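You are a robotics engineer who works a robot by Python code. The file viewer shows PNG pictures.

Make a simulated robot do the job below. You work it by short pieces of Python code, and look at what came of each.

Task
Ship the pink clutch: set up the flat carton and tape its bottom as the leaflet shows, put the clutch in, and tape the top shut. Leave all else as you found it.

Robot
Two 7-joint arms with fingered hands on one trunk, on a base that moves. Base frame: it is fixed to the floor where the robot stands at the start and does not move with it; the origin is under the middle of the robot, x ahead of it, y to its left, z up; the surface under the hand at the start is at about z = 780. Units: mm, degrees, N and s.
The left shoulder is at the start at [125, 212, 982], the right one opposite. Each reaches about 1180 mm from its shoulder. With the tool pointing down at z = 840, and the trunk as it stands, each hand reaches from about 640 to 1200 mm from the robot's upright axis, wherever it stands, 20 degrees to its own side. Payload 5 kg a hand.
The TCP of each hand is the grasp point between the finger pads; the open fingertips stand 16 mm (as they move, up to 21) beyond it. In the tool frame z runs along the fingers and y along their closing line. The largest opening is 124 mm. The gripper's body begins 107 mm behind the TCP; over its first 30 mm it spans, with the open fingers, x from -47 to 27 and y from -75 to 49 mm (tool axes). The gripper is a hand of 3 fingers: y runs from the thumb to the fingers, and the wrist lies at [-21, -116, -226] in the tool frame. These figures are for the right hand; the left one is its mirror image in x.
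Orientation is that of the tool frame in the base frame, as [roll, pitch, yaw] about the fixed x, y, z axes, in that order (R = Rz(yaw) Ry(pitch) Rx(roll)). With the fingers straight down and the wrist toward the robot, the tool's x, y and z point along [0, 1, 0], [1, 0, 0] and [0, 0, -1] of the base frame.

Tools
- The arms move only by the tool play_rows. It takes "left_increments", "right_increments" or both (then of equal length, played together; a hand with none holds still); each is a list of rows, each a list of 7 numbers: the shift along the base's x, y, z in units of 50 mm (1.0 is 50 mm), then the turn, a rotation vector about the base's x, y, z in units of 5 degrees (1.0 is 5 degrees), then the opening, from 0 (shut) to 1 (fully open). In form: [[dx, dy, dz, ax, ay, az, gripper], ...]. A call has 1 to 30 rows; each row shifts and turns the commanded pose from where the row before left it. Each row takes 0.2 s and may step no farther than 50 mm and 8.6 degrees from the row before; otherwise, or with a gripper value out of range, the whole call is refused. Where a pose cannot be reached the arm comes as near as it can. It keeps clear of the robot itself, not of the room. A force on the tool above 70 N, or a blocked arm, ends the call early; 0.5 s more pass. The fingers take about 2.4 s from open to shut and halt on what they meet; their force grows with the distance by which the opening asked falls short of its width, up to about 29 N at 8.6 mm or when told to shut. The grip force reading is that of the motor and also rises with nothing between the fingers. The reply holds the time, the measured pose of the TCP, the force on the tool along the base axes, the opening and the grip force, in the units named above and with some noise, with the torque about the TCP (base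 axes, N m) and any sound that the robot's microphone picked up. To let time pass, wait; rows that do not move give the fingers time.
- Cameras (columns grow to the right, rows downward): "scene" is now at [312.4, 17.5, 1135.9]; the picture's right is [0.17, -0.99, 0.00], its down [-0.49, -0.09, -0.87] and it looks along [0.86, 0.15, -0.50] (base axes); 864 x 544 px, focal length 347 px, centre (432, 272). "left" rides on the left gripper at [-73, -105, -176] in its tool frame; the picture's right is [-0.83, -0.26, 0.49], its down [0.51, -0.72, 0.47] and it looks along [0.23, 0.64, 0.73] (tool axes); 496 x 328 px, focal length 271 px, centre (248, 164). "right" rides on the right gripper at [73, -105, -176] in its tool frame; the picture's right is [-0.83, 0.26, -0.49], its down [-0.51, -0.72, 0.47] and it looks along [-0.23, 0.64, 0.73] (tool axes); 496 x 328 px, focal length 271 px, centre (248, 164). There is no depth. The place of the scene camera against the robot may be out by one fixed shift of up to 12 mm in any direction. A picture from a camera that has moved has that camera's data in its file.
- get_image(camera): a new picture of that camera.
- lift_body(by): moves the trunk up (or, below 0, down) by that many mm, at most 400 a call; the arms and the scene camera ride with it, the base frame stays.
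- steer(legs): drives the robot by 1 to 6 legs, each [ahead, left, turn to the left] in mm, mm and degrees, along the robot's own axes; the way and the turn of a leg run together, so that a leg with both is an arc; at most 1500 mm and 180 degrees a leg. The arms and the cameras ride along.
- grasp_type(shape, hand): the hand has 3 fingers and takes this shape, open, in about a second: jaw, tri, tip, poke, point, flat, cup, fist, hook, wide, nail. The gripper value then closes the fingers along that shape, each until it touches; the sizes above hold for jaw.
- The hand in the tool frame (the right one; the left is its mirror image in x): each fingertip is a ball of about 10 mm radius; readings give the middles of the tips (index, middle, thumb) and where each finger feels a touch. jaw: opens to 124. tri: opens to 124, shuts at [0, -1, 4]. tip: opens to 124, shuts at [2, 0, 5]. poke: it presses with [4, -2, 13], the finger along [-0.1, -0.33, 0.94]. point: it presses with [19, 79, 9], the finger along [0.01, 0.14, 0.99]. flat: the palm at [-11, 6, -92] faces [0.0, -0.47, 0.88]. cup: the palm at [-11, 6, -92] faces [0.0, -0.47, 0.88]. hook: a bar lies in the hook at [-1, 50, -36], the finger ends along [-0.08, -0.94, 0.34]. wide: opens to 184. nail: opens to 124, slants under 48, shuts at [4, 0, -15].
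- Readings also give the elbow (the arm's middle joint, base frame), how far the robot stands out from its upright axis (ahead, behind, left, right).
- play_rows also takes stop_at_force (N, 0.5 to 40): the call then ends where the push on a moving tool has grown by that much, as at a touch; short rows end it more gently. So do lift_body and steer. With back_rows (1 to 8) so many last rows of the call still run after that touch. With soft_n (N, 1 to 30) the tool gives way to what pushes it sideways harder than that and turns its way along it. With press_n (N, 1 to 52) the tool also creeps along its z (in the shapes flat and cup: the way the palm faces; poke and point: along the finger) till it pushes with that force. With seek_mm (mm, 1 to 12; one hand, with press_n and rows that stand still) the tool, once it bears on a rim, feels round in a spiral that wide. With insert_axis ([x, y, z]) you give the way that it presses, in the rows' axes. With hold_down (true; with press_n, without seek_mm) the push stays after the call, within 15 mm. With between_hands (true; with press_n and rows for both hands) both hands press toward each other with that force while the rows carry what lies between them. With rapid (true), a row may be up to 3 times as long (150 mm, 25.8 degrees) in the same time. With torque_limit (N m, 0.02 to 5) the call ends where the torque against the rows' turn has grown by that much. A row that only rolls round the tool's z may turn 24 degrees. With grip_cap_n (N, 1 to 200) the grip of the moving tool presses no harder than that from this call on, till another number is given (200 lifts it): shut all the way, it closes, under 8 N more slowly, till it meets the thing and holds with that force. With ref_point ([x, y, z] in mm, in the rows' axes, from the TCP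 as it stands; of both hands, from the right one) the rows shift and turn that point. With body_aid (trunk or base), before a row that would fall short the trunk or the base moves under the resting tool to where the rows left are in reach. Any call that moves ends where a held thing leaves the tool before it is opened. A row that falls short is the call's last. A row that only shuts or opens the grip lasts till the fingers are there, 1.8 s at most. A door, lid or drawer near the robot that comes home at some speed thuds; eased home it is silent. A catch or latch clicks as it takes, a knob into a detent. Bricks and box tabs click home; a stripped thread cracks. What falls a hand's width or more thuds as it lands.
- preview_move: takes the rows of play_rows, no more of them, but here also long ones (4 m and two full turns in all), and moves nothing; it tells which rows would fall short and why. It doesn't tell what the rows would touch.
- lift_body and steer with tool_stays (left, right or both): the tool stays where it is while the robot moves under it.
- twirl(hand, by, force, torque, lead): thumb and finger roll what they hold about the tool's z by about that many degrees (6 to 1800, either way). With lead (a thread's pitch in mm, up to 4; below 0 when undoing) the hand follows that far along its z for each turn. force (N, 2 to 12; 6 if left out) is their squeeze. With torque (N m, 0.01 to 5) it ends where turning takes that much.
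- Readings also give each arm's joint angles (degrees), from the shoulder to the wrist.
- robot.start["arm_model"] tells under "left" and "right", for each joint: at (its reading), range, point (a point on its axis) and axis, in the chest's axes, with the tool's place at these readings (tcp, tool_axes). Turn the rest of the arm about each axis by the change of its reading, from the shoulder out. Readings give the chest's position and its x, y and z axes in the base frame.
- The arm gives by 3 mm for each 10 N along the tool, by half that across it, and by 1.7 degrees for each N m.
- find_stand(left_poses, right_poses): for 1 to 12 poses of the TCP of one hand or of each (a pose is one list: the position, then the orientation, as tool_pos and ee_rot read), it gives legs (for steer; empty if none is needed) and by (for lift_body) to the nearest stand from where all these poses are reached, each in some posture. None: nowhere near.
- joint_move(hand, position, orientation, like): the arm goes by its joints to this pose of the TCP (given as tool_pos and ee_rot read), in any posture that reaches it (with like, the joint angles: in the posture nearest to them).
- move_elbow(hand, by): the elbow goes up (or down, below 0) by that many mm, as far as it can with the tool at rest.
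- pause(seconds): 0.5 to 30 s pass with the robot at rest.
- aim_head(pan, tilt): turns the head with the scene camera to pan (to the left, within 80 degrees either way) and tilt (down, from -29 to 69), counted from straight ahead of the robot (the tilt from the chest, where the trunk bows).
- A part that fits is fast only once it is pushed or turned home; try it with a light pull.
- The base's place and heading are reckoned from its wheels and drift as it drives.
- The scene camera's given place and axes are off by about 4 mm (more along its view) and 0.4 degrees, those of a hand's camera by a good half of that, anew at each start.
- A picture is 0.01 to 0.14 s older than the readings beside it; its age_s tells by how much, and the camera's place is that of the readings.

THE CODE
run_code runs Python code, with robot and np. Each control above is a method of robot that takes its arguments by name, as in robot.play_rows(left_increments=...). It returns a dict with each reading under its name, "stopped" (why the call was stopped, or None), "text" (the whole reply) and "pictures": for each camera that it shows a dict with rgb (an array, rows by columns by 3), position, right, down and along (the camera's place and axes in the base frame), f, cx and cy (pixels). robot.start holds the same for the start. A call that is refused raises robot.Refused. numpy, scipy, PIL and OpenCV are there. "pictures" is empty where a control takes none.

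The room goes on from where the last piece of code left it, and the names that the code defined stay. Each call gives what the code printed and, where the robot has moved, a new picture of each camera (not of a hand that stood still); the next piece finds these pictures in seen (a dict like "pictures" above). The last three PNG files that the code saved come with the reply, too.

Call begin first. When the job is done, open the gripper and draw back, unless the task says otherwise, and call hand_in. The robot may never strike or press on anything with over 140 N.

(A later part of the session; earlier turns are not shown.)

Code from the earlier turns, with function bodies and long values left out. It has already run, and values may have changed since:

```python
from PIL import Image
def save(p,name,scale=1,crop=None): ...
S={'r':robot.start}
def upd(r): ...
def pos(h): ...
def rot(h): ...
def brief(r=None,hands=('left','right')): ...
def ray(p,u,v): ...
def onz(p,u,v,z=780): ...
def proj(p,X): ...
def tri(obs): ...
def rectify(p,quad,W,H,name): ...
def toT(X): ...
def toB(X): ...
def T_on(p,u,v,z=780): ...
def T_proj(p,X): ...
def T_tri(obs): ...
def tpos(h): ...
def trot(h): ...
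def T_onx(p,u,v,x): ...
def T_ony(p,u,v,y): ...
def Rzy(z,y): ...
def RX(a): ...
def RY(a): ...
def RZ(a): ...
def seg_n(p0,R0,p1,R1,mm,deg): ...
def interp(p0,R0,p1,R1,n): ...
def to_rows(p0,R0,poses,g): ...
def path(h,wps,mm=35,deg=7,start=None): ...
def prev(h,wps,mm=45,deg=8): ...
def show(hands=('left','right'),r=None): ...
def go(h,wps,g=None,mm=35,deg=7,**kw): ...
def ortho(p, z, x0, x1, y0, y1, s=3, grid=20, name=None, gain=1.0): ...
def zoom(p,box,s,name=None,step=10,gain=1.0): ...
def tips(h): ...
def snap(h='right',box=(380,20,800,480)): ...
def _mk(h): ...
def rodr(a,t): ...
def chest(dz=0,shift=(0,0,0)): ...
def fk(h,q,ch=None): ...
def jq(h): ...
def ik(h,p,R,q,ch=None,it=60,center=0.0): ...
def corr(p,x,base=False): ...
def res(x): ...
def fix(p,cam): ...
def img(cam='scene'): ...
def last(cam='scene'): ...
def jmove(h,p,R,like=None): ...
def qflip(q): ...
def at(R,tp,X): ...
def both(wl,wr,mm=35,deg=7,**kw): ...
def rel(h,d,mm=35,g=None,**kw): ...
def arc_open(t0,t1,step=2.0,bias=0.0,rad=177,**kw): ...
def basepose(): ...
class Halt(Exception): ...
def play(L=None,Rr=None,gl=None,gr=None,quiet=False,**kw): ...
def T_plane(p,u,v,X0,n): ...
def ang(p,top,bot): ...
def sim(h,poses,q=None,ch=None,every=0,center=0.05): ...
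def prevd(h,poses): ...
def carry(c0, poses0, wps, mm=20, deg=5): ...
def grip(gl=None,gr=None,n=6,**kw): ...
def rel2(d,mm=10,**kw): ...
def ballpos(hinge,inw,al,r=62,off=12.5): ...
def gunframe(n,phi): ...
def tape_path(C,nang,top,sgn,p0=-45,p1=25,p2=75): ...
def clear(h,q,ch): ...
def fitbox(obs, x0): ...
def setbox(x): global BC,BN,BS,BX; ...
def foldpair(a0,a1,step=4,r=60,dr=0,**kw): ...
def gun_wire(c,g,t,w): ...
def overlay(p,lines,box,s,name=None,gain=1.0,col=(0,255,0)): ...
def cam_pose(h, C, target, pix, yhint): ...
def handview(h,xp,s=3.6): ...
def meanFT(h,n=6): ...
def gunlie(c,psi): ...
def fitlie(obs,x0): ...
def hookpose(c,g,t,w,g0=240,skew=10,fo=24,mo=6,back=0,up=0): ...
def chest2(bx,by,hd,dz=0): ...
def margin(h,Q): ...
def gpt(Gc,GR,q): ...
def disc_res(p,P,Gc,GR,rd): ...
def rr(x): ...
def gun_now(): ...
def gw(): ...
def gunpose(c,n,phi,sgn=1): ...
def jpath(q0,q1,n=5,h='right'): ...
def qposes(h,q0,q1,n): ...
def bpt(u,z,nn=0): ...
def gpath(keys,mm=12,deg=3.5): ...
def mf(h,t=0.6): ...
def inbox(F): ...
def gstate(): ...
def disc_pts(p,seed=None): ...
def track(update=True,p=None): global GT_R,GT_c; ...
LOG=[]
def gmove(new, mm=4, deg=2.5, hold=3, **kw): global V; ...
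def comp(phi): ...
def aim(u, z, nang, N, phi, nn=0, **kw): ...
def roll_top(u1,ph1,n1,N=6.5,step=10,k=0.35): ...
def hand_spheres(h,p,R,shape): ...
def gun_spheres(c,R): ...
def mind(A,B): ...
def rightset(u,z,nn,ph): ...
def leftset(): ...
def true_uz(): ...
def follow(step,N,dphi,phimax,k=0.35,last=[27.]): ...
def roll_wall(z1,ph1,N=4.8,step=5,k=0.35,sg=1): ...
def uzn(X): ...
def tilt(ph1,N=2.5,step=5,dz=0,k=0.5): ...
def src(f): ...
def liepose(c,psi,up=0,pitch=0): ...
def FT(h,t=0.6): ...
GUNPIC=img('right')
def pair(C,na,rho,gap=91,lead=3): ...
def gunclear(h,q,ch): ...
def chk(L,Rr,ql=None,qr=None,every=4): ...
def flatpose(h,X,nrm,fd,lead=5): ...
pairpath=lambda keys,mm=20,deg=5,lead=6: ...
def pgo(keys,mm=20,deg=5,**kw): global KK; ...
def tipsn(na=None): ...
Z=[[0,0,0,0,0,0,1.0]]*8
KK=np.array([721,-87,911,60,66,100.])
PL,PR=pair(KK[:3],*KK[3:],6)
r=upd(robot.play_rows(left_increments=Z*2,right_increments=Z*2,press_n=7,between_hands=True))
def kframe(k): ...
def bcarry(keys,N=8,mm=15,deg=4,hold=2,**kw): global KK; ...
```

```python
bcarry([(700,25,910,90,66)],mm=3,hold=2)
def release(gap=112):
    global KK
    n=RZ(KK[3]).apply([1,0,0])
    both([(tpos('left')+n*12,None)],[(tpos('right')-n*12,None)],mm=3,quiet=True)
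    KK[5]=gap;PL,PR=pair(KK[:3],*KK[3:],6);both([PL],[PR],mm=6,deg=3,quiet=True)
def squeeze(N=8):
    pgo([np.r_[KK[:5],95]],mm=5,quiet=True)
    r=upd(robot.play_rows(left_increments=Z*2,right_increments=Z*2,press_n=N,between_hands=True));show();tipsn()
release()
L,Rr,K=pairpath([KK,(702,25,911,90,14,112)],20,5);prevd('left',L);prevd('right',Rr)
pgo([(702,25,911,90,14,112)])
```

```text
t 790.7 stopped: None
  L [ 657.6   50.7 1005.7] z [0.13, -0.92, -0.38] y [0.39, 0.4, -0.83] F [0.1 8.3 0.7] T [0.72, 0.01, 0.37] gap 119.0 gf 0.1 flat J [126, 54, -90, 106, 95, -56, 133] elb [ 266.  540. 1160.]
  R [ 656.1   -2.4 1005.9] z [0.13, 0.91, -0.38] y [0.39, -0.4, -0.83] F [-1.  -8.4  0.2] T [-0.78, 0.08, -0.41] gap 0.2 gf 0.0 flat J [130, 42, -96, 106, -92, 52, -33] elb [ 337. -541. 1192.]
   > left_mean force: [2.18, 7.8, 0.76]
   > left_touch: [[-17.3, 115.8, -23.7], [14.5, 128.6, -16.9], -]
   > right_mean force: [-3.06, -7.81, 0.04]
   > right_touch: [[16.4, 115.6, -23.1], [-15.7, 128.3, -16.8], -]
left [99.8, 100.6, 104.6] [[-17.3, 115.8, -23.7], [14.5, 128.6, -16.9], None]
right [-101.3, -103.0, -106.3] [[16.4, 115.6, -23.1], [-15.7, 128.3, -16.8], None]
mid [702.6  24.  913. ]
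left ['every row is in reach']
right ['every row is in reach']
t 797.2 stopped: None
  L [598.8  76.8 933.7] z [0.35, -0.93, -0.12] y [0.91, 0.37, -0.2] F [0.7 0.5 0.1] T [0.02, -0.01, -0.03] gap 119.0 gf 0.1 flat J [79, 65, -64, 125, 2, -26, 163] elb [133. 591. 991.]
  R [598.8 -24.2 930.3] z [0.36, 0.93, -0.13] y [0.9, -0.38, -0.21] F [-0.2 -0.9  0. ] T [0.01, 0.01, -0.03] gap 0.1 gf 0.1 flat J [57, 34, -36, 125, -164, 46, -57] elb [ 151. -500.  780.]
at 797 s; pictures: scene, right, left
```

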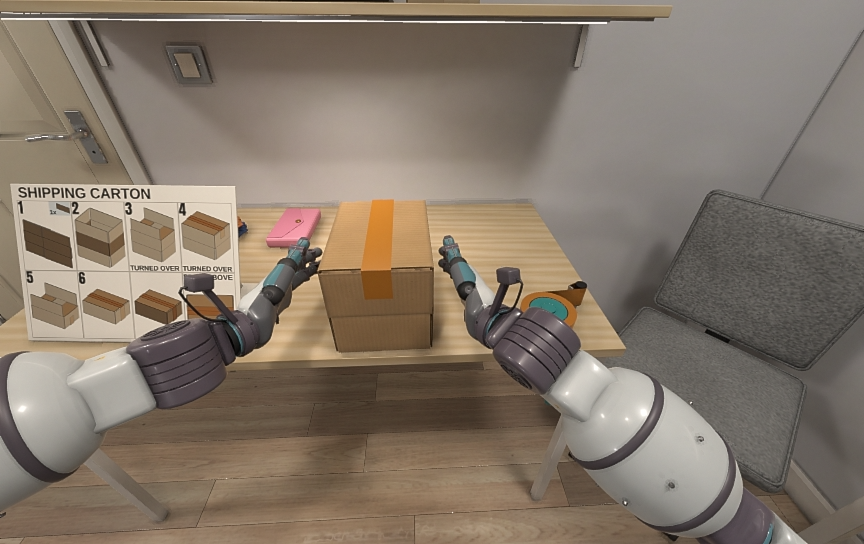

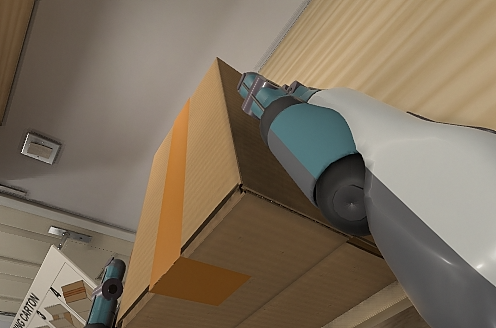

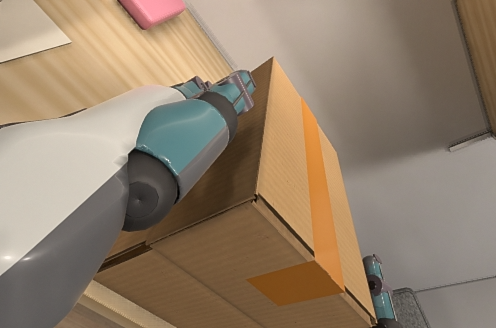

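```python
print('gun clear',gunclear('right',jq('right'),chest()))
keys=[(702,25,911,90,14,91),(702,25,955,90,18,91),(702,25,985,90,52,91),(700,20,962,90,100,91),(700,20,925,90,104,91)]
L,Rr,K=pairpath(keys,20,5);chk(L,Rr,None,None,every=5)
L,Rr,K=pairpath([KK]+keys,30,6);prevd('left',L);prevd('right',Rr)
squeeze(8)
```

```text
gun clear 64.72439225223926
left worst 0.0
   0 [66, 57, -44, 126, 21, -34, 139] wr [410. 220. 986.] clear 157 leaf2 gun 357
   5 [78, 54, -39, 126, 52, -55, 130] wr [ 441.  220. 1112.] clear 200 leaf2 gun 370
   10 [93, 47, -40, 113, 76, -79, 131] wr [ 523.  220. 1221.] clear 183 leaf gun 376
   15 [106, 41, -50, 93, 94, -92, 134] wr [ 634.  217. 1262.] clear 138 leaf gun 370
   20 [116, 34, -63, 71, 109, -99, 132] wr [ 743.  215. 1239.] clear 83 leaf gun 360
   21 [116, 34, -65, 69, 110, -99, 131] wr [ 753.  215. 1218.] clear 69 leaf gun 354
right worst 0.0
   0 [54, 23, -28, 126, -160, 54, -69] wr [ 410. -170.  986.] clear 189 table gun 58
   5 [70, 23, -28, 125, -145, 78, -58] wr [ 441. -170. 1112.] clear 204 table gun 98
   10 [92, 28, -38, 112, -118, 89, -42] wr [ 523. -171. 1221.] clear 206 table gun 170
   15 [107, 29, -50, 92, -94, 92, -38] wr [ 634. -173. 1262.] clear 142 shelf gun 207
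   20 [116, 25, -63, 70, -74, 96, -41] wr [ 743. -175. 1239.] clear 92 shelf gun 191
   21 [116, 25, -66, 68, -72, 95, -42] wr [ 753. -175. 1218.] clear 96 shelf gun 183
left ['every row is in reach']
right ['every row is in reach']
t 802.9 stopped: None
  L [600.3  49.5 932.6] z [0.38, -0.92, -0.14] y [0.89, 0.4, -0.2] F [-0.5  7.2  0.1] T [0.13, 0.06, 0.72] gap 119.0 gf 0.1 flat J [74, 60, -58, 126, 6, -33, 156] elb [145. 570. 954.]
  R [598.5  -2.5 931.8] z [0.38, 0.92, -0.13] y [0.89, -0.4, -0.21] F [ 0.4 -6.7  0.1] T [-0.14, -0.05, -0.68] gap 119.0 gf 0.1 flat J [55, 27, -34, 125, -166, 50, -61] elb [ 148. -452.  750.]
   > left_mean force: [1.75, 6.08, -0.28]
   > left_touch: [[-17.1, 115.6, -26.1], [15.1, 129.6, -18.9], [-47.7, 65.7, -49.5]]
   > right_mean force: [-1.84, -6.18, 0.48]
   > right_touch: [[16.2, 113.9, -22.3], [-14.2, 127.3, -15.5], -]
left [102.2, 100.9, 103.2] [[-17.1, 115.6, -26.1], [15.1, 129.6, -18.9], [-47.7, 65.7, -49.5]]
right [-99.7, -100.5, -106.3] [[16.2, 113.9, -22.3], [-14.2, 127.3, -15.5], None]
at 803 s; pictures: scene, right, left
```

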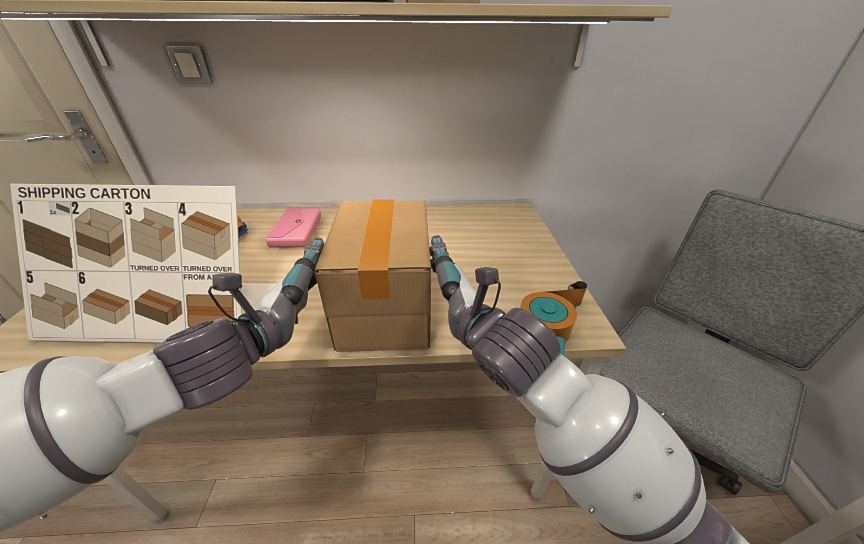

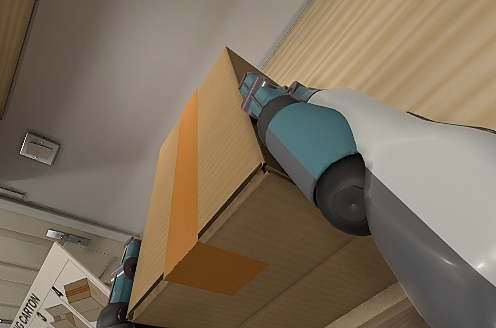

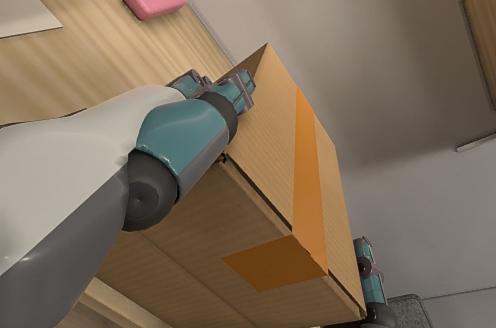

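```python
bcarry([(702,25,966,90,18),(702,24,990,90,58)],N=9,mm=10,deg=3)
```

```text
t 807.8 stopped: None
  L [ 642.6   47.5 1075.9] z [0.18, -0.91, -0.36] y [0.5, 0.41, -0.77] F [ 0.7  8.8 -0.4] T [0.69, 0.02, 0.5] gap 0.0 gf 0.0 flat J [110, 53, -61, 112, 83, -69, 136] elb [ 265.  536. 1087.]
  R [ 643.3   -3.7 1077.2] z [0.18, 0.91, -0.36] y [0.5, -0.4, -0.76] F [-0.3 -9.3  0.3] T [-0.71, 0.02, -0.49] gap 119.0 gf 0.2 flat J [88, 20, -29, 111, -125, 99, -46] elb [ 347. -401.  906.]
   > left_mean force: [2.52, 8.67, -0.67]
   > left_touch: [[-15.9, 115.7, -23.6], [15.5, 127.5, -16.2], -]
   > right_mean force: [-2.61, -8.19, -0.9]
   > right_touch: [[15.5, 116.1, -24.4], [-15.2, 128.2, -16.6], -]
left [98.6, 98.8, 101.9] [[-15.9, 115.7, -23.6], [15.5, 127.5, -16.2], None]
right [-103.4, -102.8, -106.6] [[15.5, 116.1, -24.4], [-15.2, 128.2, -16.6], None]
mid [700.7  21.8 990.6]
at 808 s; pictures: scene, right, left
```

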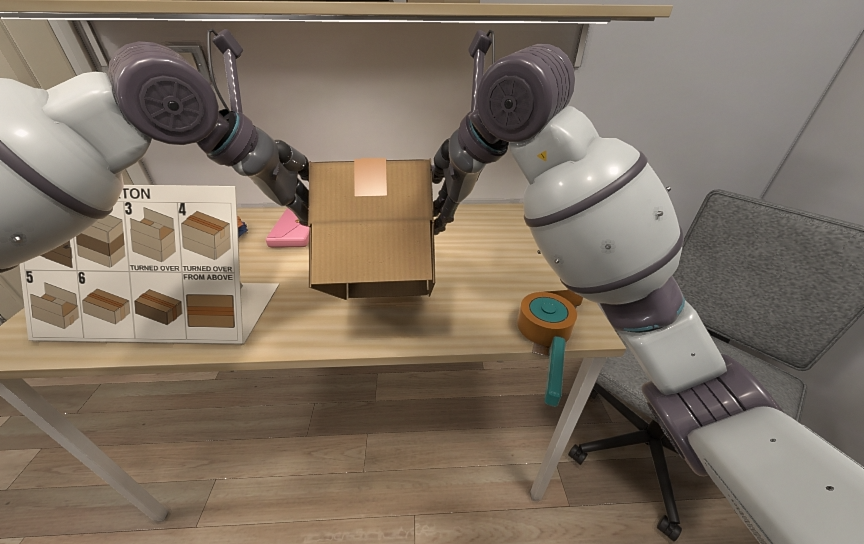

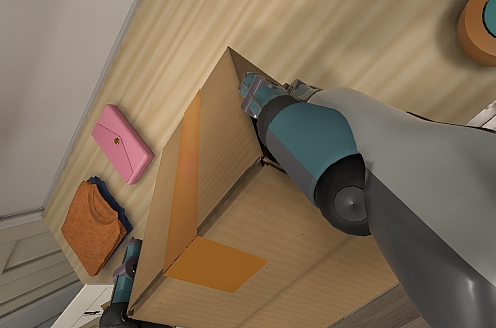

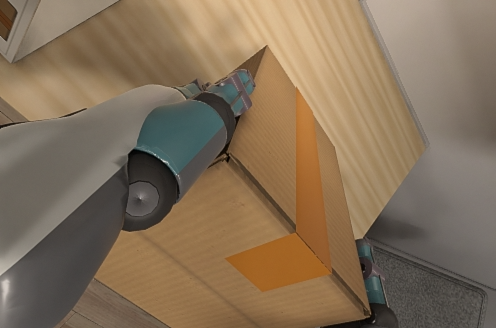

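```python
L,Rr,K=pairpath([np.r_[KK[:5],91],(698,20,965,90,98,91),(695,20,925,90,104,91)],20,5);prevd('left',L);prevd('right',Rr)
Q,w=sim('right',Rr,every=3)
bcarry([(700,22,980,90,80),(697,20,955,90,100),(695,20,926,90,104)],N=9,mm=10,deg=3)
```

```text
left ['every row is in reach']
right ['every row is in reach']
0 [  91.   23.  -32.  107. -117.   98.  -43.] err 0 0 elb [ 355. -418.  931.] wr [ 549. -172. 1243.]
3 [ 102.   26.  -42.   95. -100.   96.  -39.] err 0 0 elb [ 378. -440. 1006.] wr [ 619. -173. 1265.]
6 [110.  25. -52.  80. -85.  97. -38.] err 0 0 elb [ 396. -432. 1064.] wr [ 695. -175. 1266.]
9 [114.  25. -61.  71. -76.  97. -40.] err 0 0 elb [ 403. -424. 1088.] wr [ 739. -175. 1233.]
10 [115.  25. -64.  69. -73.  96. -41.] err 0 0 elb [ 404. -422. 1090.] wr [ 748. -175. 1218.]
t 812.3 stopped: None
  L [ 716.1   44.4 1026.9] z [-0.13, -0.91, -0.39] y [-0.2, 0.41, -0.89] F [-0.   9.4 -1.5] T [0.79, -0.02, -0.16] gap 0.0 gf 0.0 flat J [115, 33, -64, 70, 108, -100, 132] elb [ 375.  407. 1099.]
  R [ 717.5   -7.  1029. ] z [-0.13, 0.91, -0.38] y [-0.21, -0.4, -0.89] F [ 0.7 -8.4 -1.2] T [-0.84, -0.05, 0.15] gap 0.0 gf 0.0 flat J [101, 11, -30, 69, -102, 117, -40] elb [ 404. -324.  990.]
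   > left_mean force: [2.76, 8.67, -0.84]
   > left_touch: [[-16.1, 115.9, -23.6], [14.6, 128.0, -16.7], -]
   > right_mean force: [-2.77, -8.52, -0.73]
   > right_touch: [[17.1, 116.0, -22.8], [-14.4, 127.0, -17.0], -]
left [100.1, 101.2, 103.0] [[-16.1, 115.9, -23.6], [14.6, 128.0, -16.7], None]
right [-101.6, -101.9, -106.2] [[17.1, 116.0, -22.8], [-14.4, 127.0, -17.0], None]
mid [695.7  19.4 926.8]
at 812 s; pictures: scene, right, left
```

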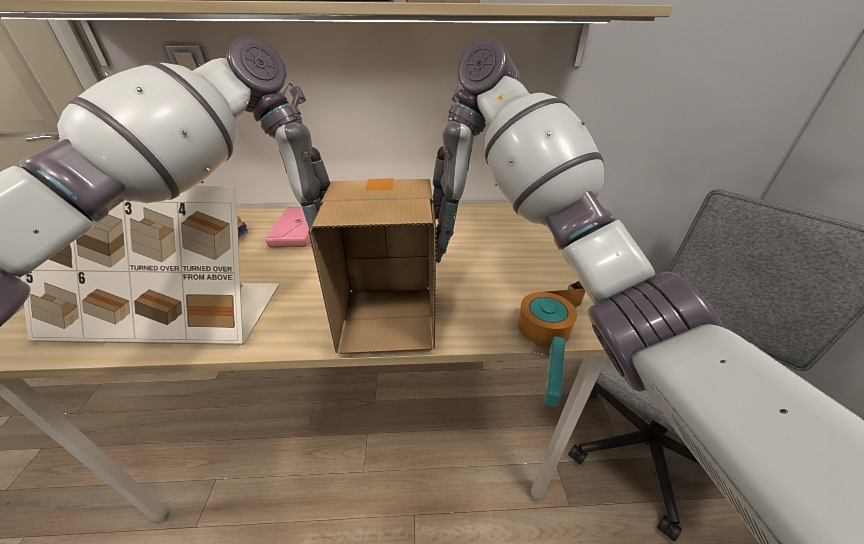

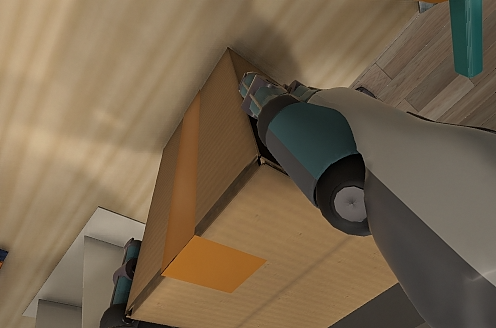

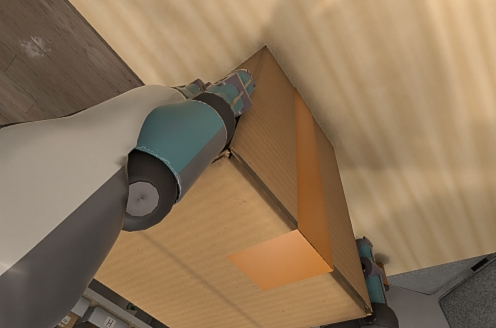

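```python
def setdown(z0,z1,step=2,N=8):
    for z in np.arange(z0,z1-0.1,-step):
        import io,contextlib
        with contextlib.redirect_stdout(io.StringIO()): bcarry([np.r_[KK[:2],z,KK[3:5]]],N=N,mm=4,hold=4)
        r=S['r'];fz=r['left_mean force'][2]+r['right_mean force'][2];mid=(sum(tips('left')[:2])+sum(tips('right')[:2]))/4
        print(z,round(fz,2),mid)
        if fz>0.3: break
setdown(917,905)
show()
```

```text
917.0 4.74 [695.1  19.2 919.5]
t 814.2 stopped: None
  L [ 716.8   45.6 1019.1] z [-0.13, -0.91, -0.39] y [-0.2, 0.41, -0.89] F [1.6 8.  2.8] T [1.02, -0.03, -0.2] gap 0.0 gf 0.2 flat J [115, 33, -64, 70, 108, -100, 132] elb [ 373.  408. 1092.]
  R [ 716.4   -7.5 1020.7] z [-0.13, 0.91, -0.39] y [-0.21, -0.41, -0.89] F [ 0.1 -8.   0.8] T [-0.83, -0.0, 0.11] gap 119.1 gf 0.0 flat J [100, 12, -31, 69, -102, 117, -40] elb [ 402. -327.  987.]
   > left_mean force: [2.91, 7.7, 2.83]
   > left_touch: [[-15.4, 114.7, -22.8], [14.3, 126.5, -15.7], -]
   > right_mean force: [-2.58, -8.77, 1.91]
   > right_touch: [[15.9, 114.7, -24.3], [-14.6, 127.5, -16.5], -]
at 814 s; pictures: scene, right, left
```

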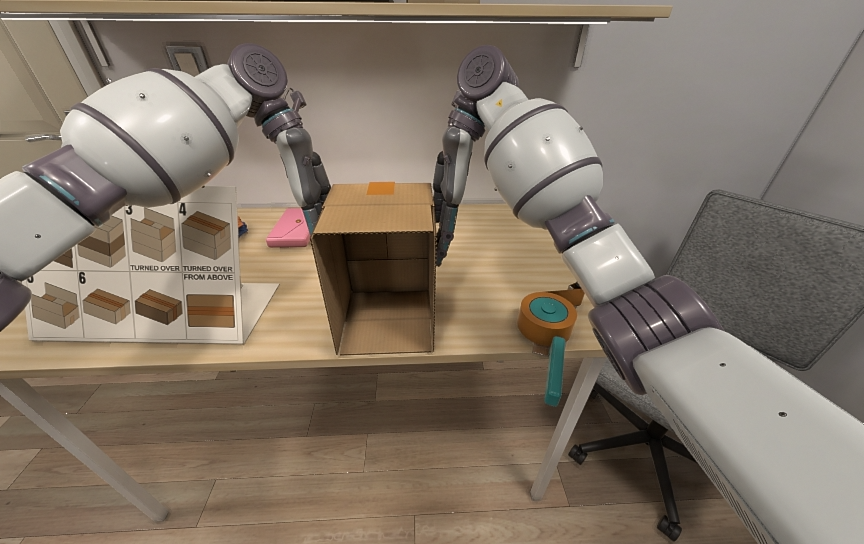

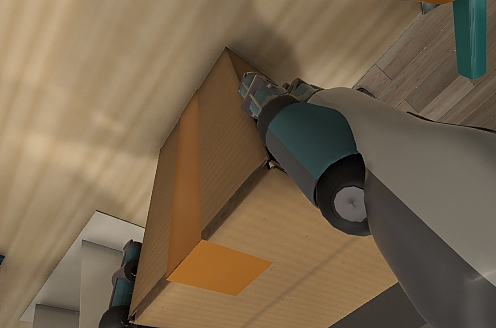

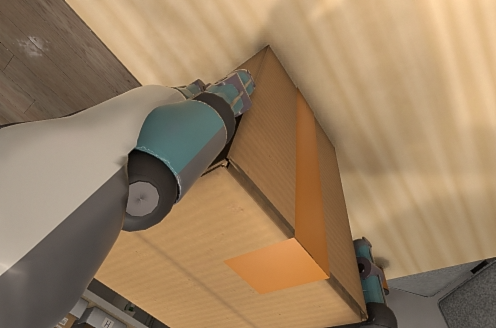

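```python
bcarry([np.r_[KK[:2],918.5,KK[3:5]]],N=6,mm=4,hold=2)
release(116)
L,Rr,K=pairpath([KK,(700,20,915,90,60,118),(706,20,912,90,14,116)],20,5);prevd('left',L);prevd('right',Rr)
pgo([(700,20,915,90,60,118),(706,20,912,90,14,116)])
print('gun clear',gunclear('right',jq('right'),chest()))
p=img('scene');zoom(p,(280,160,480,380),5,'z.png')
```

```text
t 815.3 stopped: None
  L [ 716.8   44.1 1020.5] z [-0.13, -0.92, -0.38] y [-0.21, 0.4, -0.89] F [0.1 6.7 0.7] T [0.76, 0.01, -0.13] gap 118.9 gf 0.1 flat J [114, 34, -64, 70, 108, -100, 132] elb [ 373.  408. 1092.]
  R [ 716.9   -8.8 1022.5] z [-0.13, 0.92, -0.38] y [-0.2, -0.4, -0.89] F [ 0.6 -8.4  1.8] T [-0.85, -0.01, 0.21] gap 0.1 gf 0.1 flat J [100, 12, -31, 69, -102, 117, -40] elb [ 407. -329.  987.]
   > left_mean force: [2.33, 6.47, 1.81]
   > left_touch: [[-16.1, 116.3, -24.3], [15.1, 128.7, -17.3], -]
   > right_mean force: [-2.05, -6.62, 0.44]
   > right_touch: [[16.9, 116.2, -23.3], [-14.2, 126.9, -16.7], -]
left [99.3, 98.8, 102.4] [[-16.1, 116.3, -24.3], [15.1, 128.7, -17.3], None]
right [-103.7, -103.8, -107.8] [[16.9, 116.2, -23.3], [-14.2, 126.9, -16.7], None]
mid [695.7  17.6 920.6]
left ['every row is in reach']
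right ['every row is in reach']
t 822.5 stopped: None
  L [602.8  71.7 932.7] z [0.35, -0.93, -0.14] y [0.91, 0.37, -0.2] F [-0.1 -0.6  0.9] T [0.01, -0.04, 0.03] gap 0.3 gf 0.1 flat J [69, 61, -51, 124, 14, -28, 147] elb [128. 576. 950.]
  R [604.2 -35.4 934.4] z [0.35, 0.93, -0.14] y [0.91, -0.37, -0.2] F [-0.2  0.3 -1. ] T [-0.01, -0.0, 0.01] gap 119.1 gf 0.0 flat J [61, 38, -39, 124, -163, 44, -53] elb [ 162. -531.  810.]
gun clear 71.2068060075612
at 822 s; pictures: scene, right, left, z.png
```

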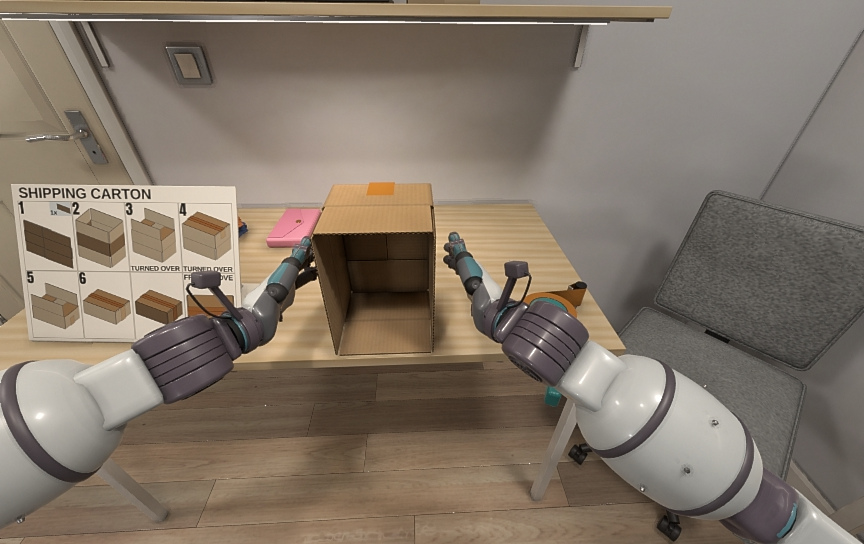

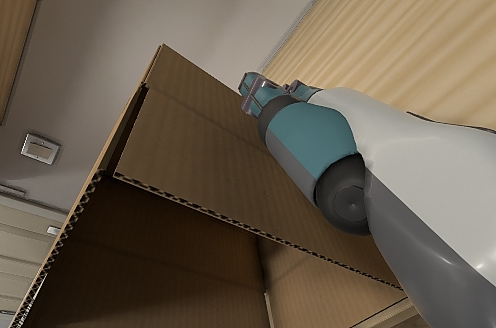

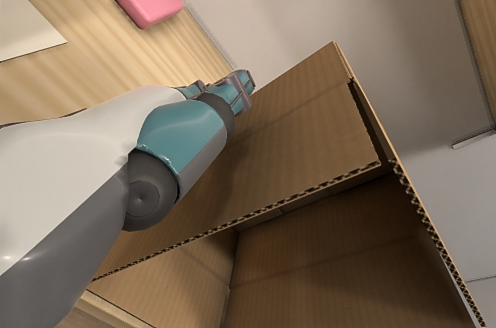

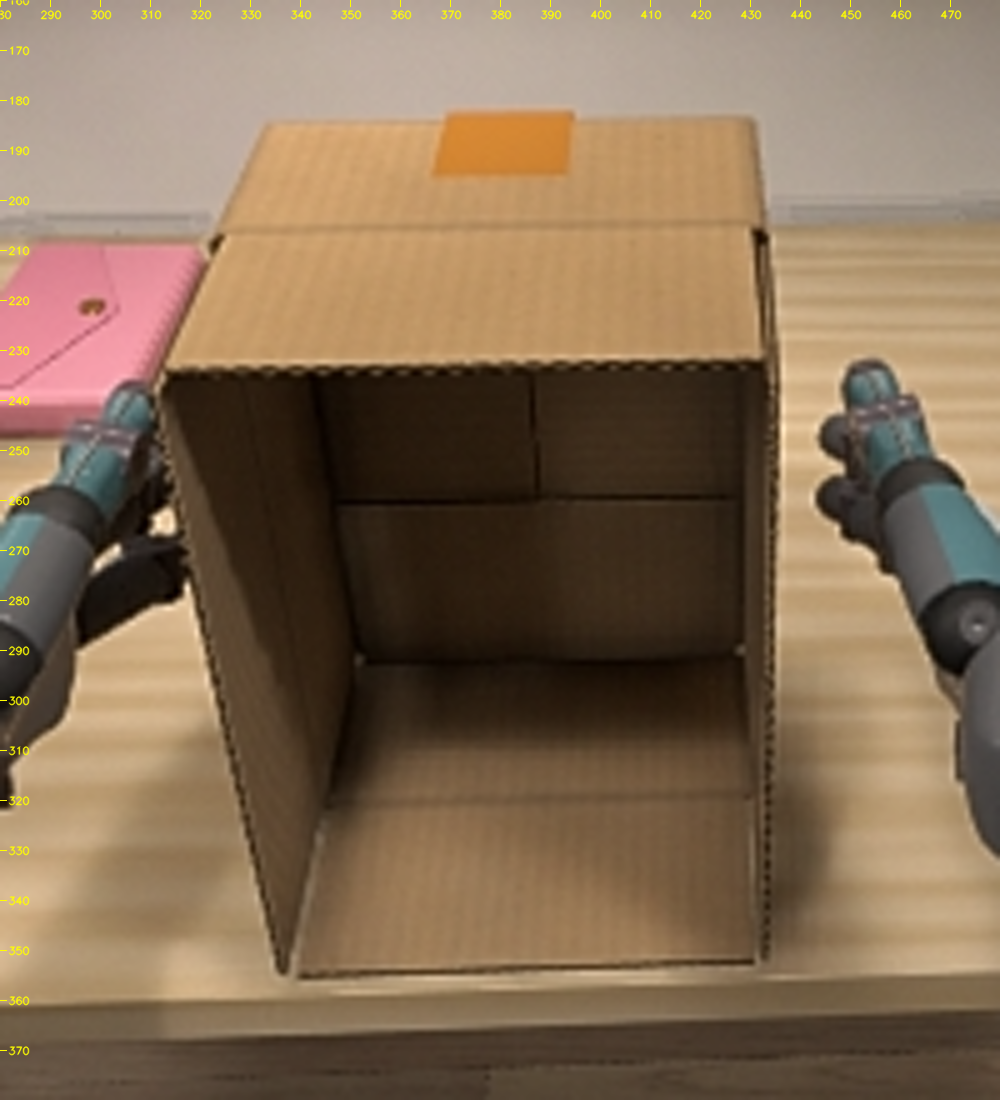

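```python
pl=img('left');pr=img('right')
print(T_on(p,333,184.5,1044),T_on(p,431,183.5,1044),T_on(p,312,234,1044),T_on(p,434,232,1044),T_on(p,336,355,780),T_on(p,433,353,780))
print(T_tri([(p,431,183.5),(pr,163,44)]),T_tri([(p,333,184.5),(pl,335,41)]))
print(tips('left'),tips('right'))
```

```text
[ 747.6  108.9 1044. ] [ 745.9  -74.7 1044. ] [ 564.1  105.8 1044. ] [ 563.  -71. 1044.] [564.2 113.1 780. ] [561.2 -71.1 780. ]
(array([ 747. ,  -75. , 1043.8]), array([0.2, 0.4])) (array([ 749.3,  110.4, 1045. ]), array([1.1, 2.3]))
[array([703.4, 143.2, 928.5]), array([707.5, 137.1, 895.3]), array([657.5, 147.9, 976.1])] [array([ 705.9, -106.1,  929.9]), array([ 711.3, -106.5,  896.8]), array([ 658.8, -112.2,  977.7])]
at 822 s; pictures: none, as the robot has not moved
```

```python
pgo([(696,18,912,90,14,112)],quiet=True)
squeeze(8)
keys=[(696,18,912,90,14,91),(696,18,945,90,20,91),(694,0,950,90,55,91),(688,-30,900,90,92,91),(685,-40,850,90,104,91),(685,-40,834,90,104,91),(685,-40,834,90,104,112)]
L,Rr,K=pairpath(keys,20,5);chk(L,Rr,None,None,every=5)
```

```text
t 828.4 stopped: None
  L [593.1  42.5 932.6] z [0.39, -0.91, -0.13] y [0.89, 0.41, -0.2] F [0.3 9.5 0.8] T [0.15, 0.02, 1.0] gap 0.3 gf 0.0 flat J [67, 57, -49, 127, 9, -35, 149] elb [134. 556. 920.]
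  R [591.4  -8.8 932.3] z [0.38, 0.92, -0.13] y [0.89, -0.4, -0.21] F [  1.8 -10.9   2.1] T [-0.36, -0.12, -1.0] gap 119.1 gf 0.0 flat J [55, 29, -34, 126, -166, 49, -59] elb [ 145. -468.  757.]
   > left_mean force: [1.72, 6.0, 0.14]
   > left_touch: [[-15.5, 116.3, -25.3], [15.1, 127.6, -16.4], -]
   > right_mean force: [-1.14, -6.11, 0.26]
   > right_touch: [[17.1, 114.7, -23.7], [-13.4, 128.4, -17.5], -]
left [100.4, 100.5, 103.6] [[-15.5, 116.3, -25.3], [15.1, 127.6, -16.4], None]
right [-100.1, -100.9, -106.6] [[17.1, 114.7, -23.7], [-13.4, 128.4, -17.5], None]
left worst 0.0
   0 [61, 53, -37, 127, 27, -39, 131] wr [406. 213. 997.] clear 166 leaf2 gun 350
   5 [76, 47, -34, 124, 56, -66, 129] wr [ 454.  203. 1124.] clear 196 leaf gun 347
   10 [91, 41, -39, 110, 75, -85, 134] wr [ 546.  188. 1197.] clear 163 leaf gun 329
   15 [102, 35, -50, 90, 91, -93, 137] wr [ 656.  169. 1203.] clear 97 leaf gun 303
   20 [107, 31, -62, 73, 103, -94, 134] wr [ 738.  155. 1127.] clear 33 leaf gun 277
   22 [108, 33, -65, 74, 106, -93, 132] wr [ 738.  176. 1127.] clear 31 leaf gun 297
right worst 0.0
   0 [55, 24, -28, 127, -158, 56, -68] wr [ 406. -177.  997.] clear 200 table gun 65
   5 [73, 27, -30, 123, -137, 81, -54] wr [ 455. -187. 1124.] clear 211 table gun 114
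   10 [91, 33, -39, 109, -111, 88, -43] wr [ 546. -203. 1197.] clear 227 table gun 161
   15 [103, 33, -52, 90, -89, 91, -42] wr [ 656. -221. 1203.] clear 156 shelf gun 131
   20 [108, 31, -65, 73, -75, 93, -47] wr [ 738. -235. 1127.] clear 164 shelf gun 95
   22 [110, 33, -68, 73, -72, 92, -49] wr [ 738. -256. 1127.] clear 164 shelf gun 76
at 828 s; pictures: scene, right, left
```

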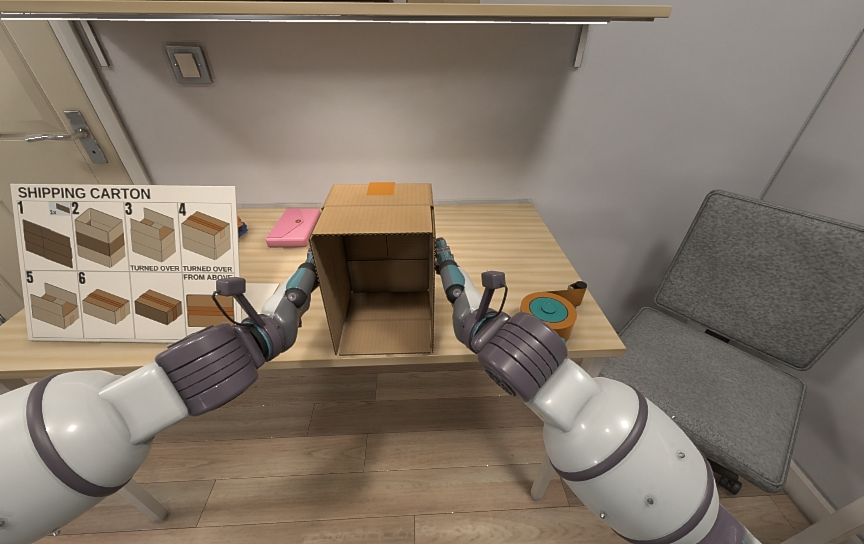

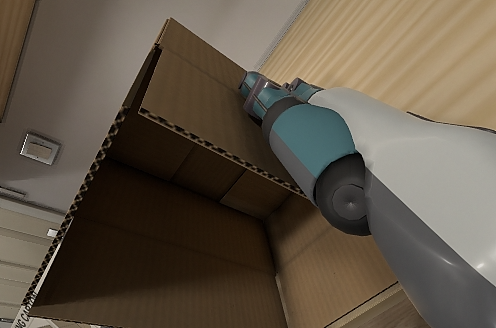

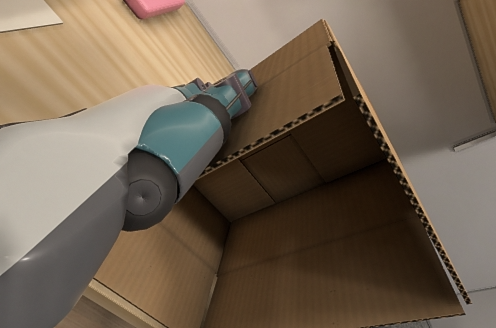

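```python
bcarry([(696,18,947,90,20),(694,-5,952,90,55)],N=9,mm=10,deg=3)
bcarry([(690,-45,925,90,85)],N=9,mm=10,deg=3)
ch=chest();print(clear('left',jq('left'),ch),gunclear('right',jq('right'),ch))
L,Rr,K=pairpath([np.r_[KK[:5],91],(688,-55,865,90,102,91),(688,-55,834,90,104,91),(688,-55,834,90,104,112)],20,5);chk(L,Rr,None,None,every=3)
```

```text
t 832.5 stopped: None
  L [ 631.5   20.8 1036.2] z [0.2, -0.92, -0.35] y [0.54, 0.4, -0.74] F [0.5 8.6 0.3] T [0.68, 0.04, 0.54] gap 118.9 gf 0.1 flat J [99, 50, -54, 116, 72, -69, 138] elb [ 266.  521. 1028.]
  R [ 629.4  -31.7 1034.8] z [0.2, 0.92, -0.35] y [0.54, -0.4, -0.74] F [-0.6 -8.3 -0.8] T [-0.67, 0.05, -0.59] gap 119.1 gf 0.0 flat J [83, 27, -30, 116, -125, 92, -47] elb [ 310. -455.  889.]
   > left_mean force: [2.74, 9.04, -0.5]
   > left_touch: [[-17.9, 116.0, -23.7], [13.8, 128.1, -16.5], -]
   > right_mean force: [-2.88, -8.96, -0.42]
   > right_touch: [[15.9, 115.2, -24.1], [-15.1, 127.0, -15.8], -]
left [100.8, 100.4, 104.7] [[-17.9, 116.0, -23.7], [13.8, 128.1, -16.5], None]
right [-101.1, -100.6, -106.4] [[15.9, 115.2, -24.1], [-15.1, 127.0, -15.8], None]
mid [692.5  -5.1 953. ]
t 835.4 stopped: None
  L [ 675.9  -18.3 1029.2] z [0.01, -0.91, -0.41] y [0.1, 0.41, -0.91] F [-0.1  9.7 -1.3] T [0.9, 0.04, 0.13] gap 118.9 gf 0.1 flat J [107, 36, -56, 92, 92, -89, 140] elb [ 353.  426. 1052.]
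  R [ 675.6  -72.2 1029.7] z [0.01, 0.92, -0.4] y [0.09, -0.4, -0.91] F [ 0.3 -9.5 -0.3] T [-0.89, -0.03, -0.16] gap 119.1 gf 0.0 flat J [93, 24, -30, 92, -105, 108, -43] elb [ 360. -427.  947.]
   > left_mean force: [2.88, 9.27, -0.66]
   > left_touch: [[-16.4, 114.7, -23.1], [15.2, 127.9, -17.2], -]
   > right_mean force: [-2.77, -9.03, -0.77]
   > right_touch: [[15.8, 114.9, -22.7], [-14.8, 127.1, -17.4], -]
left [101.2, 102.0, 105.8] [[-16.4, 114.7, -23.1], [15.2, 127.9, -17.2], None]
right [-101.7, -101.7, -107.3] [[15.8, 114.9, -22.7], [-14.8, 127.1, -17.4], None]
mid [687.9 -45.1 927.3]
(np.float64(116.02255265549107), 'leaf') 124.55201379246776
left worst 0.0
   0 [111, 37, -63, 88, 100, -86, 137] wr [ 666.  148. 1207.] clear 102 leaf gun 284
   3 [112, 32, -68, 75, 107, -90, 135] wr [ 731.  140. 1160.] clear 53 leaf gun 267
   6 [111, 32, -71, 73, 109, -89, 132] wr [ 741.  151. 1127.] clear 35 leaf gun 273
   7 [112, 33, -71, 73, 110, -89, 132] wr [ 741.  161. 1127.] clear 34 leaf gun 283
right worst 0.0
   0 [104, 34, -51, 88, -87, 93, -43] wr [ 666. -243. 1207.] clear 147 shelf gun 116
   3 [108, 32, -60, 75, -77, 95, -46] wr [ 731. -250. 1160.] clear 147 shelf gun 90
   6 [109, 33, -67, 73, -73, 92, -49] wr [ 741. -261. 1127.] clear 162 shelf gun 73
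   7 [110, 34, -68, 73, -72, 92, -50] wr [ 741. -271. 1127.] clear 162 shelf gun 63
at 835 s; pictures: scene, right, left
```

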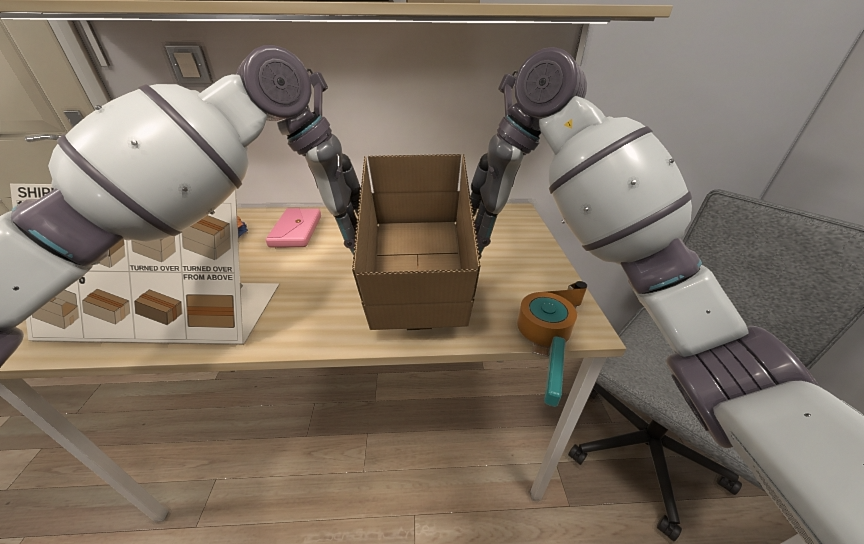

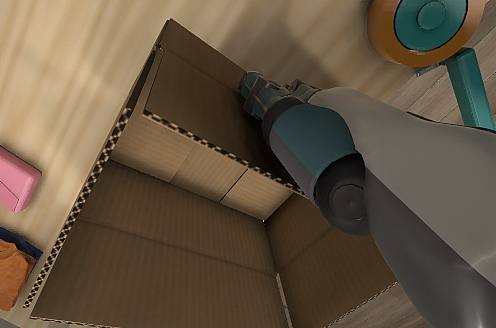

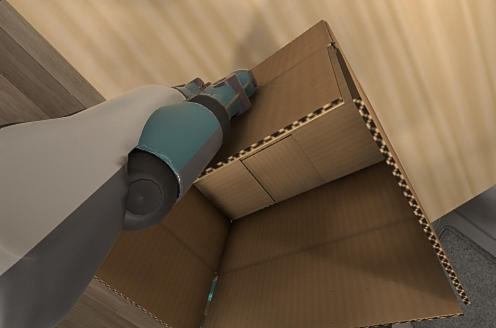

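```python
p0=img('scene');a=zoom(p0,(340,250,500,350),6,None,10,1.6)
bcarry([(690,-52,915,90,103)],N=9,mm=10,deg=3)
p=img('scene');b=zoom(p,(340,250,500,350),6,None,10,1.6);Image.fromarray(np.vstack([a,b])).save('z.png')
```

```text
t 837.5 stopped: None
  L [ 710.1  -25.  1018.2] z [-0.12, -0.91, -0.39] y [-0.19, 0.4, -0.9] F [ 0.8  8.9 -1. ] T [0.8, -0.07, -0.18] gap 0.0 gf 0.1 flat J [110, 28, -57, 73, 102, -100, 138] elb [ 389.  366. 1065.]
  R [ 709.3  -78.8 1017.4] z [-0.12, 0.92, -0.38] y [-0.19, -0.4, -0.9] F [ 0.2 -8.7 -0.3] T [-0.85, 0.05, 0.15] gap 119.1 gf 0.0 flat J [99, 19, -31, 73, -98, 117, -42] elb [ 389. -388.  984.]
   > left_mean force: [3.32, 8.67, -0.49]
   > left_touch: [[-17.0, 114.5, -22.1], [14.5, 126.7, -16.0], -]
   > right_mean force: [-2.79, -8.87, -1.09]
   > right_touch: [[17.4, 116.0, -25.4], [-14.8, 128.5, -19.0], -]
left [100.4, 101.2, 106.4] [[-17.0, 114.5, -22.1], [14.5, 126.7, -16.0], None]
right [-102.3, -102.8, -106.5] [[17.4, 116.0, -25.4], [-14.8, 128.5, -19.0], None]
mid [689.3 -52.9 916.2]
at 837 s; pictures: scene, right, left, z.png
```

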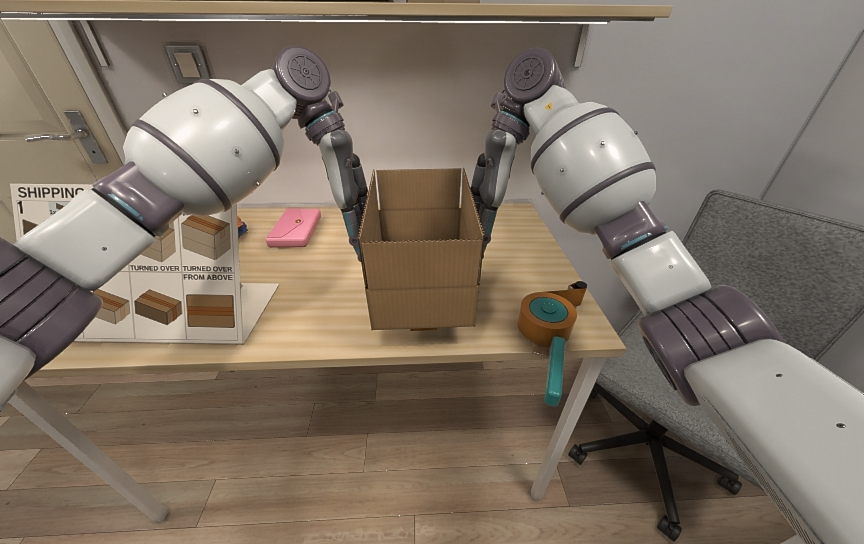

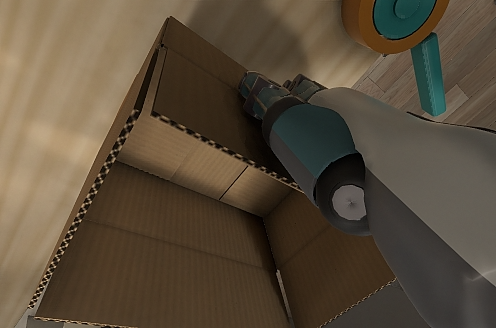

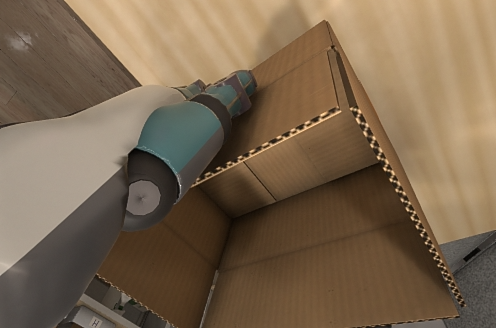

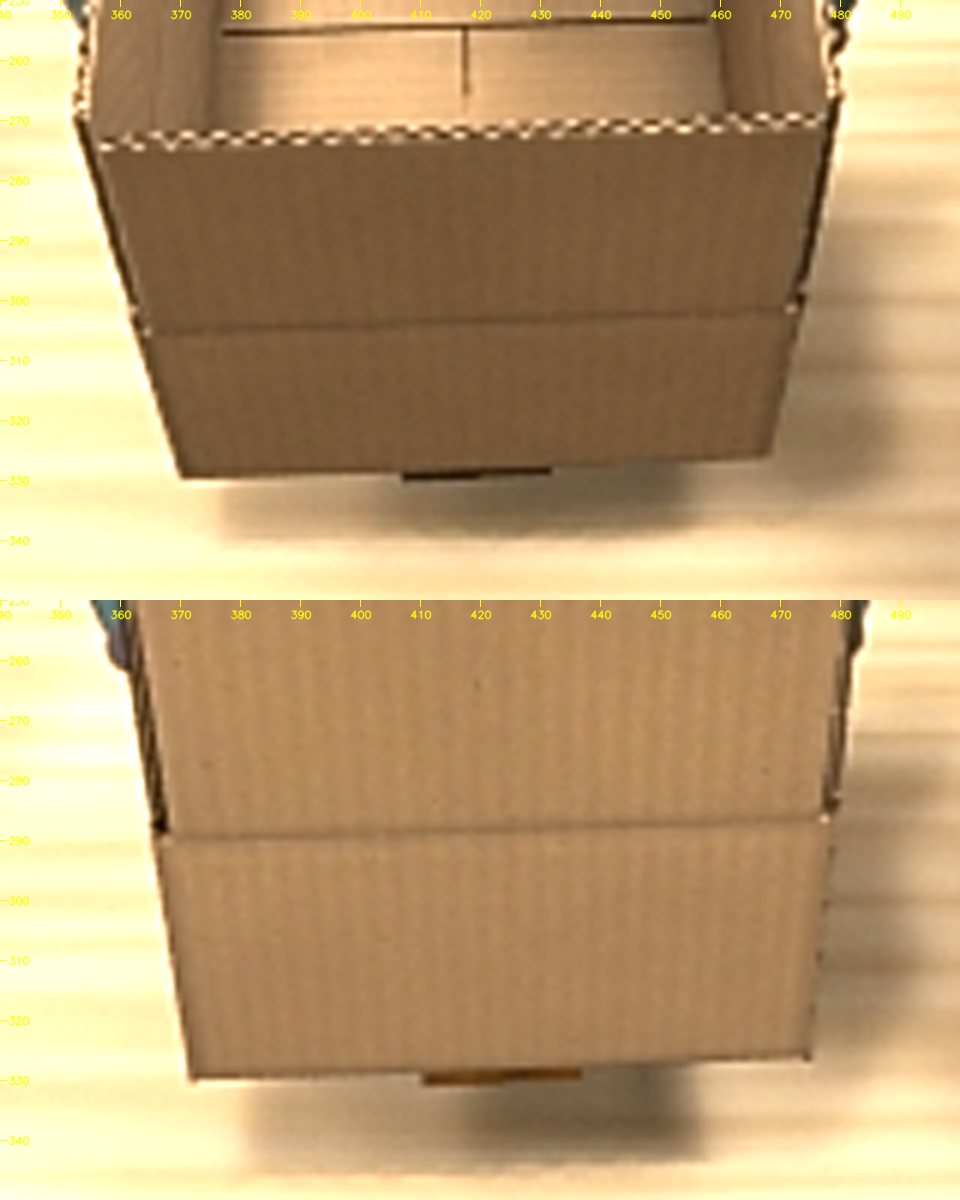

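```python
for v,g_,F in LOG[:45]: print(v,g_,F)
print(len(LOG))
zoom(GUNPIC,(0,40,330,320),4,'z.png',20,1.5)
```

```text
[-160.  915.    0.  -16.] [-159.8  913.7    2.9  -15.9] [ 0.1 -0.1 -0. ]
[-158.  915.    0.  -16.] [-159.5  913.1    3.9  -15.9] [-0.  -0.   0.2]
[-156.  915.    0.  -16.] [-155.8  913.9    4.1  -15.9] [ 0.2 -0.2 -0.2]
[-154.  915.    0.  -16.] [-153.3  913.1    3.6  -15.9] [ 0.4 -0.   0. ]
[-152.  915.    0.  -16.] [-152.5  913.3    2.4  -15.9] [0.  0.1 0.1]
[-150.  915.    0.  -16.] [-149.5  914.2    2.2  -15.9] [-0.1  0.2 -0.3]
[-148.  915.    0.  -16.] [-149.6  912.8    0.8  -15.7] [-0.7  0.2 -0.3]
[-146.  915.    0.  -16.] [-149.4  912.6    3.7  -15.8] [-1.3 -0.1  0.1]
[-144.  915.    0.  -16.] [-146.4  913.1    2.2  -15.6] [-1.5 -0.1  0.1]
[-142.  915.    0.  -16.] [-144.7  912.     3.1  -15.3] [-2.5 -0.1  0.1]
[-140.  915.    0.  -16.] [-142.5  909.3    1.3  -15.2] [-2.9  0.1  0.4]
[-138.  915.    0.  -16.] [-141.7  911.3   -0.3  -15. ] [-3.8 -0.3  0.3]
[-138.   919.     0.   -15.8] [-141.6  914.5    1.5  -14.8] [-3.9 -0.2 -0.5]
[-138.   923.     0.   -15.6] [-142.3  918.8    1.1  -14.7] [-3.2 -0.3  0.1]
[-138.   927.     0.   -15.4] [-141.1  923.3    2.   -14.6] [-3.6  0.1 -0.4]
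[-138.   931.     0.   -15.2] [-141.6  927.8    1.8  -14.3] [-3.5 -0.3 -0.2]
[-138.   939.     0.   -14.5] [-142.7  935.8    2.2  -13.8] [-3.5 -0.3 -0.3]
[-138.   947.     0.   -13.8] [-141.6  943.2    0.7  -12.9] [-3.7 -0.2  0.1]
[-138.   955.     0.   -13.1] [-142.7  952.7    1.4  -12.2] [-3.1 -0.3 -0.2]
[-138.   963.     0.   -12.4] [-142.6  960.5    1.1  -11.5] [-3.5 -0.  -0.3]
[-138.   971.     0.   -11.7] [-139.3  971.4    1.5  -11.4] [-3.1 -0.1  1.4]
[-139.9  976.6    0.   -10. ] [-139.2  975.6    0.3  -10.2] [ 0.1 -0.   0.3]
[-139.9  977.7    0.    -7. ] [-140.3  976.2    2.8   -7.1] [ 0.4 -0.1  0.1]
[-133.4  981.2    0.    -4. ] [-134.6  980.9    3.3   -3.9] [0.4 0.3 0. ]
[-133.5  982.     0.     0. ] [-133.4  979.9    3.6    0.2] [0.4 0.2 0.3]
[-133.2  982.1    0.     4. ] [-133.7  979.8    1.     4. ] [0.3 0.  0.3]
[-130.2  980.1    0.     7. ] [-129.1  979.5   -0.7    6.8] [-0.1 -0.2  3.2]
[-129.7  978.6    0.     7. ] [-127.4  980.1   -1.3    6.7] [-0.8 -0.1  6.6]
[-119.7  978.7    0.5    8.5] [-116.8  980.1    2.1    7.9] [-0.4 -0.3  6.7]
[-109.8  978.7    1.    10. ] [-110.2  979.5    0.7   10. ] [-0.6 -0.1  7.4]
[-99.8 979.    1.5  11.5] [-95.9 978.1   1.2  11.1] [-0.7 -0.3  6.1]
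[-89.9 978.9   2.   13. ] [-88.  979.8   1.2  12.8] [ 0.1 -0.4  4.2]
[-79.9 978.1   2.5  14.5] [-77.9 979.2   1.9  14.4] [-0.7  0.1  8.2]
[-70.  978.7   3.   16. ] [-71.8 979.4   1.8  16.1] [-0.5 -0.4  7. ]
[-63.8 978.9   3.   11.2] [-64.  980.2   1.7  11. ] [-0.6 -0.1  6.3]
[-57.5 978.8   3.    6.5] [-56.6 980.3   1.7   6.2] [-0.5  0.1  6.2]
[-51.2 978.7   3.    1.8] [-50.2 980.2   1.7   1.3] [-0.4 -0.   5.9]
[-45.  978.5   3.   -3. ] [-41.7 979.6   3.   -3.8] [-0.4 -0.2  4.9]
[-35.  978.    3.   -3.4] [-32.8 979.7   2.7  -3.9] [-0.9 -0.1  7. ]
[-25.  978.1   3.   -3.8] [-21.7 979.    4.5  -4.3] [-0.6  0.3  6.2]
[-15.  978.    3.   -4.2] [-13.9 979.6   3.9  -4.9] [-0.8 -0.1  5.8]
[ -5.  977.8   3.   -4.6] [ -3.1 980.    3.3  -5.2] [-0.9 -0.2  7.9]
[  5.  978.3   3.   -5. ] [  8.4 980.6   4.8  -5.9] [-1.   0.1  6.8]
[  5.  977.6   3.   -5. ] [  9.3 979.9   3.2  -6. ] [-1.1 -0.   8.7]
[  5.  977.6   3.   -5. ] [  8.7 978.1   3.9  -6.2] [-1.1  0.   9.7]
91
at 837 s; pictures: z.png
```

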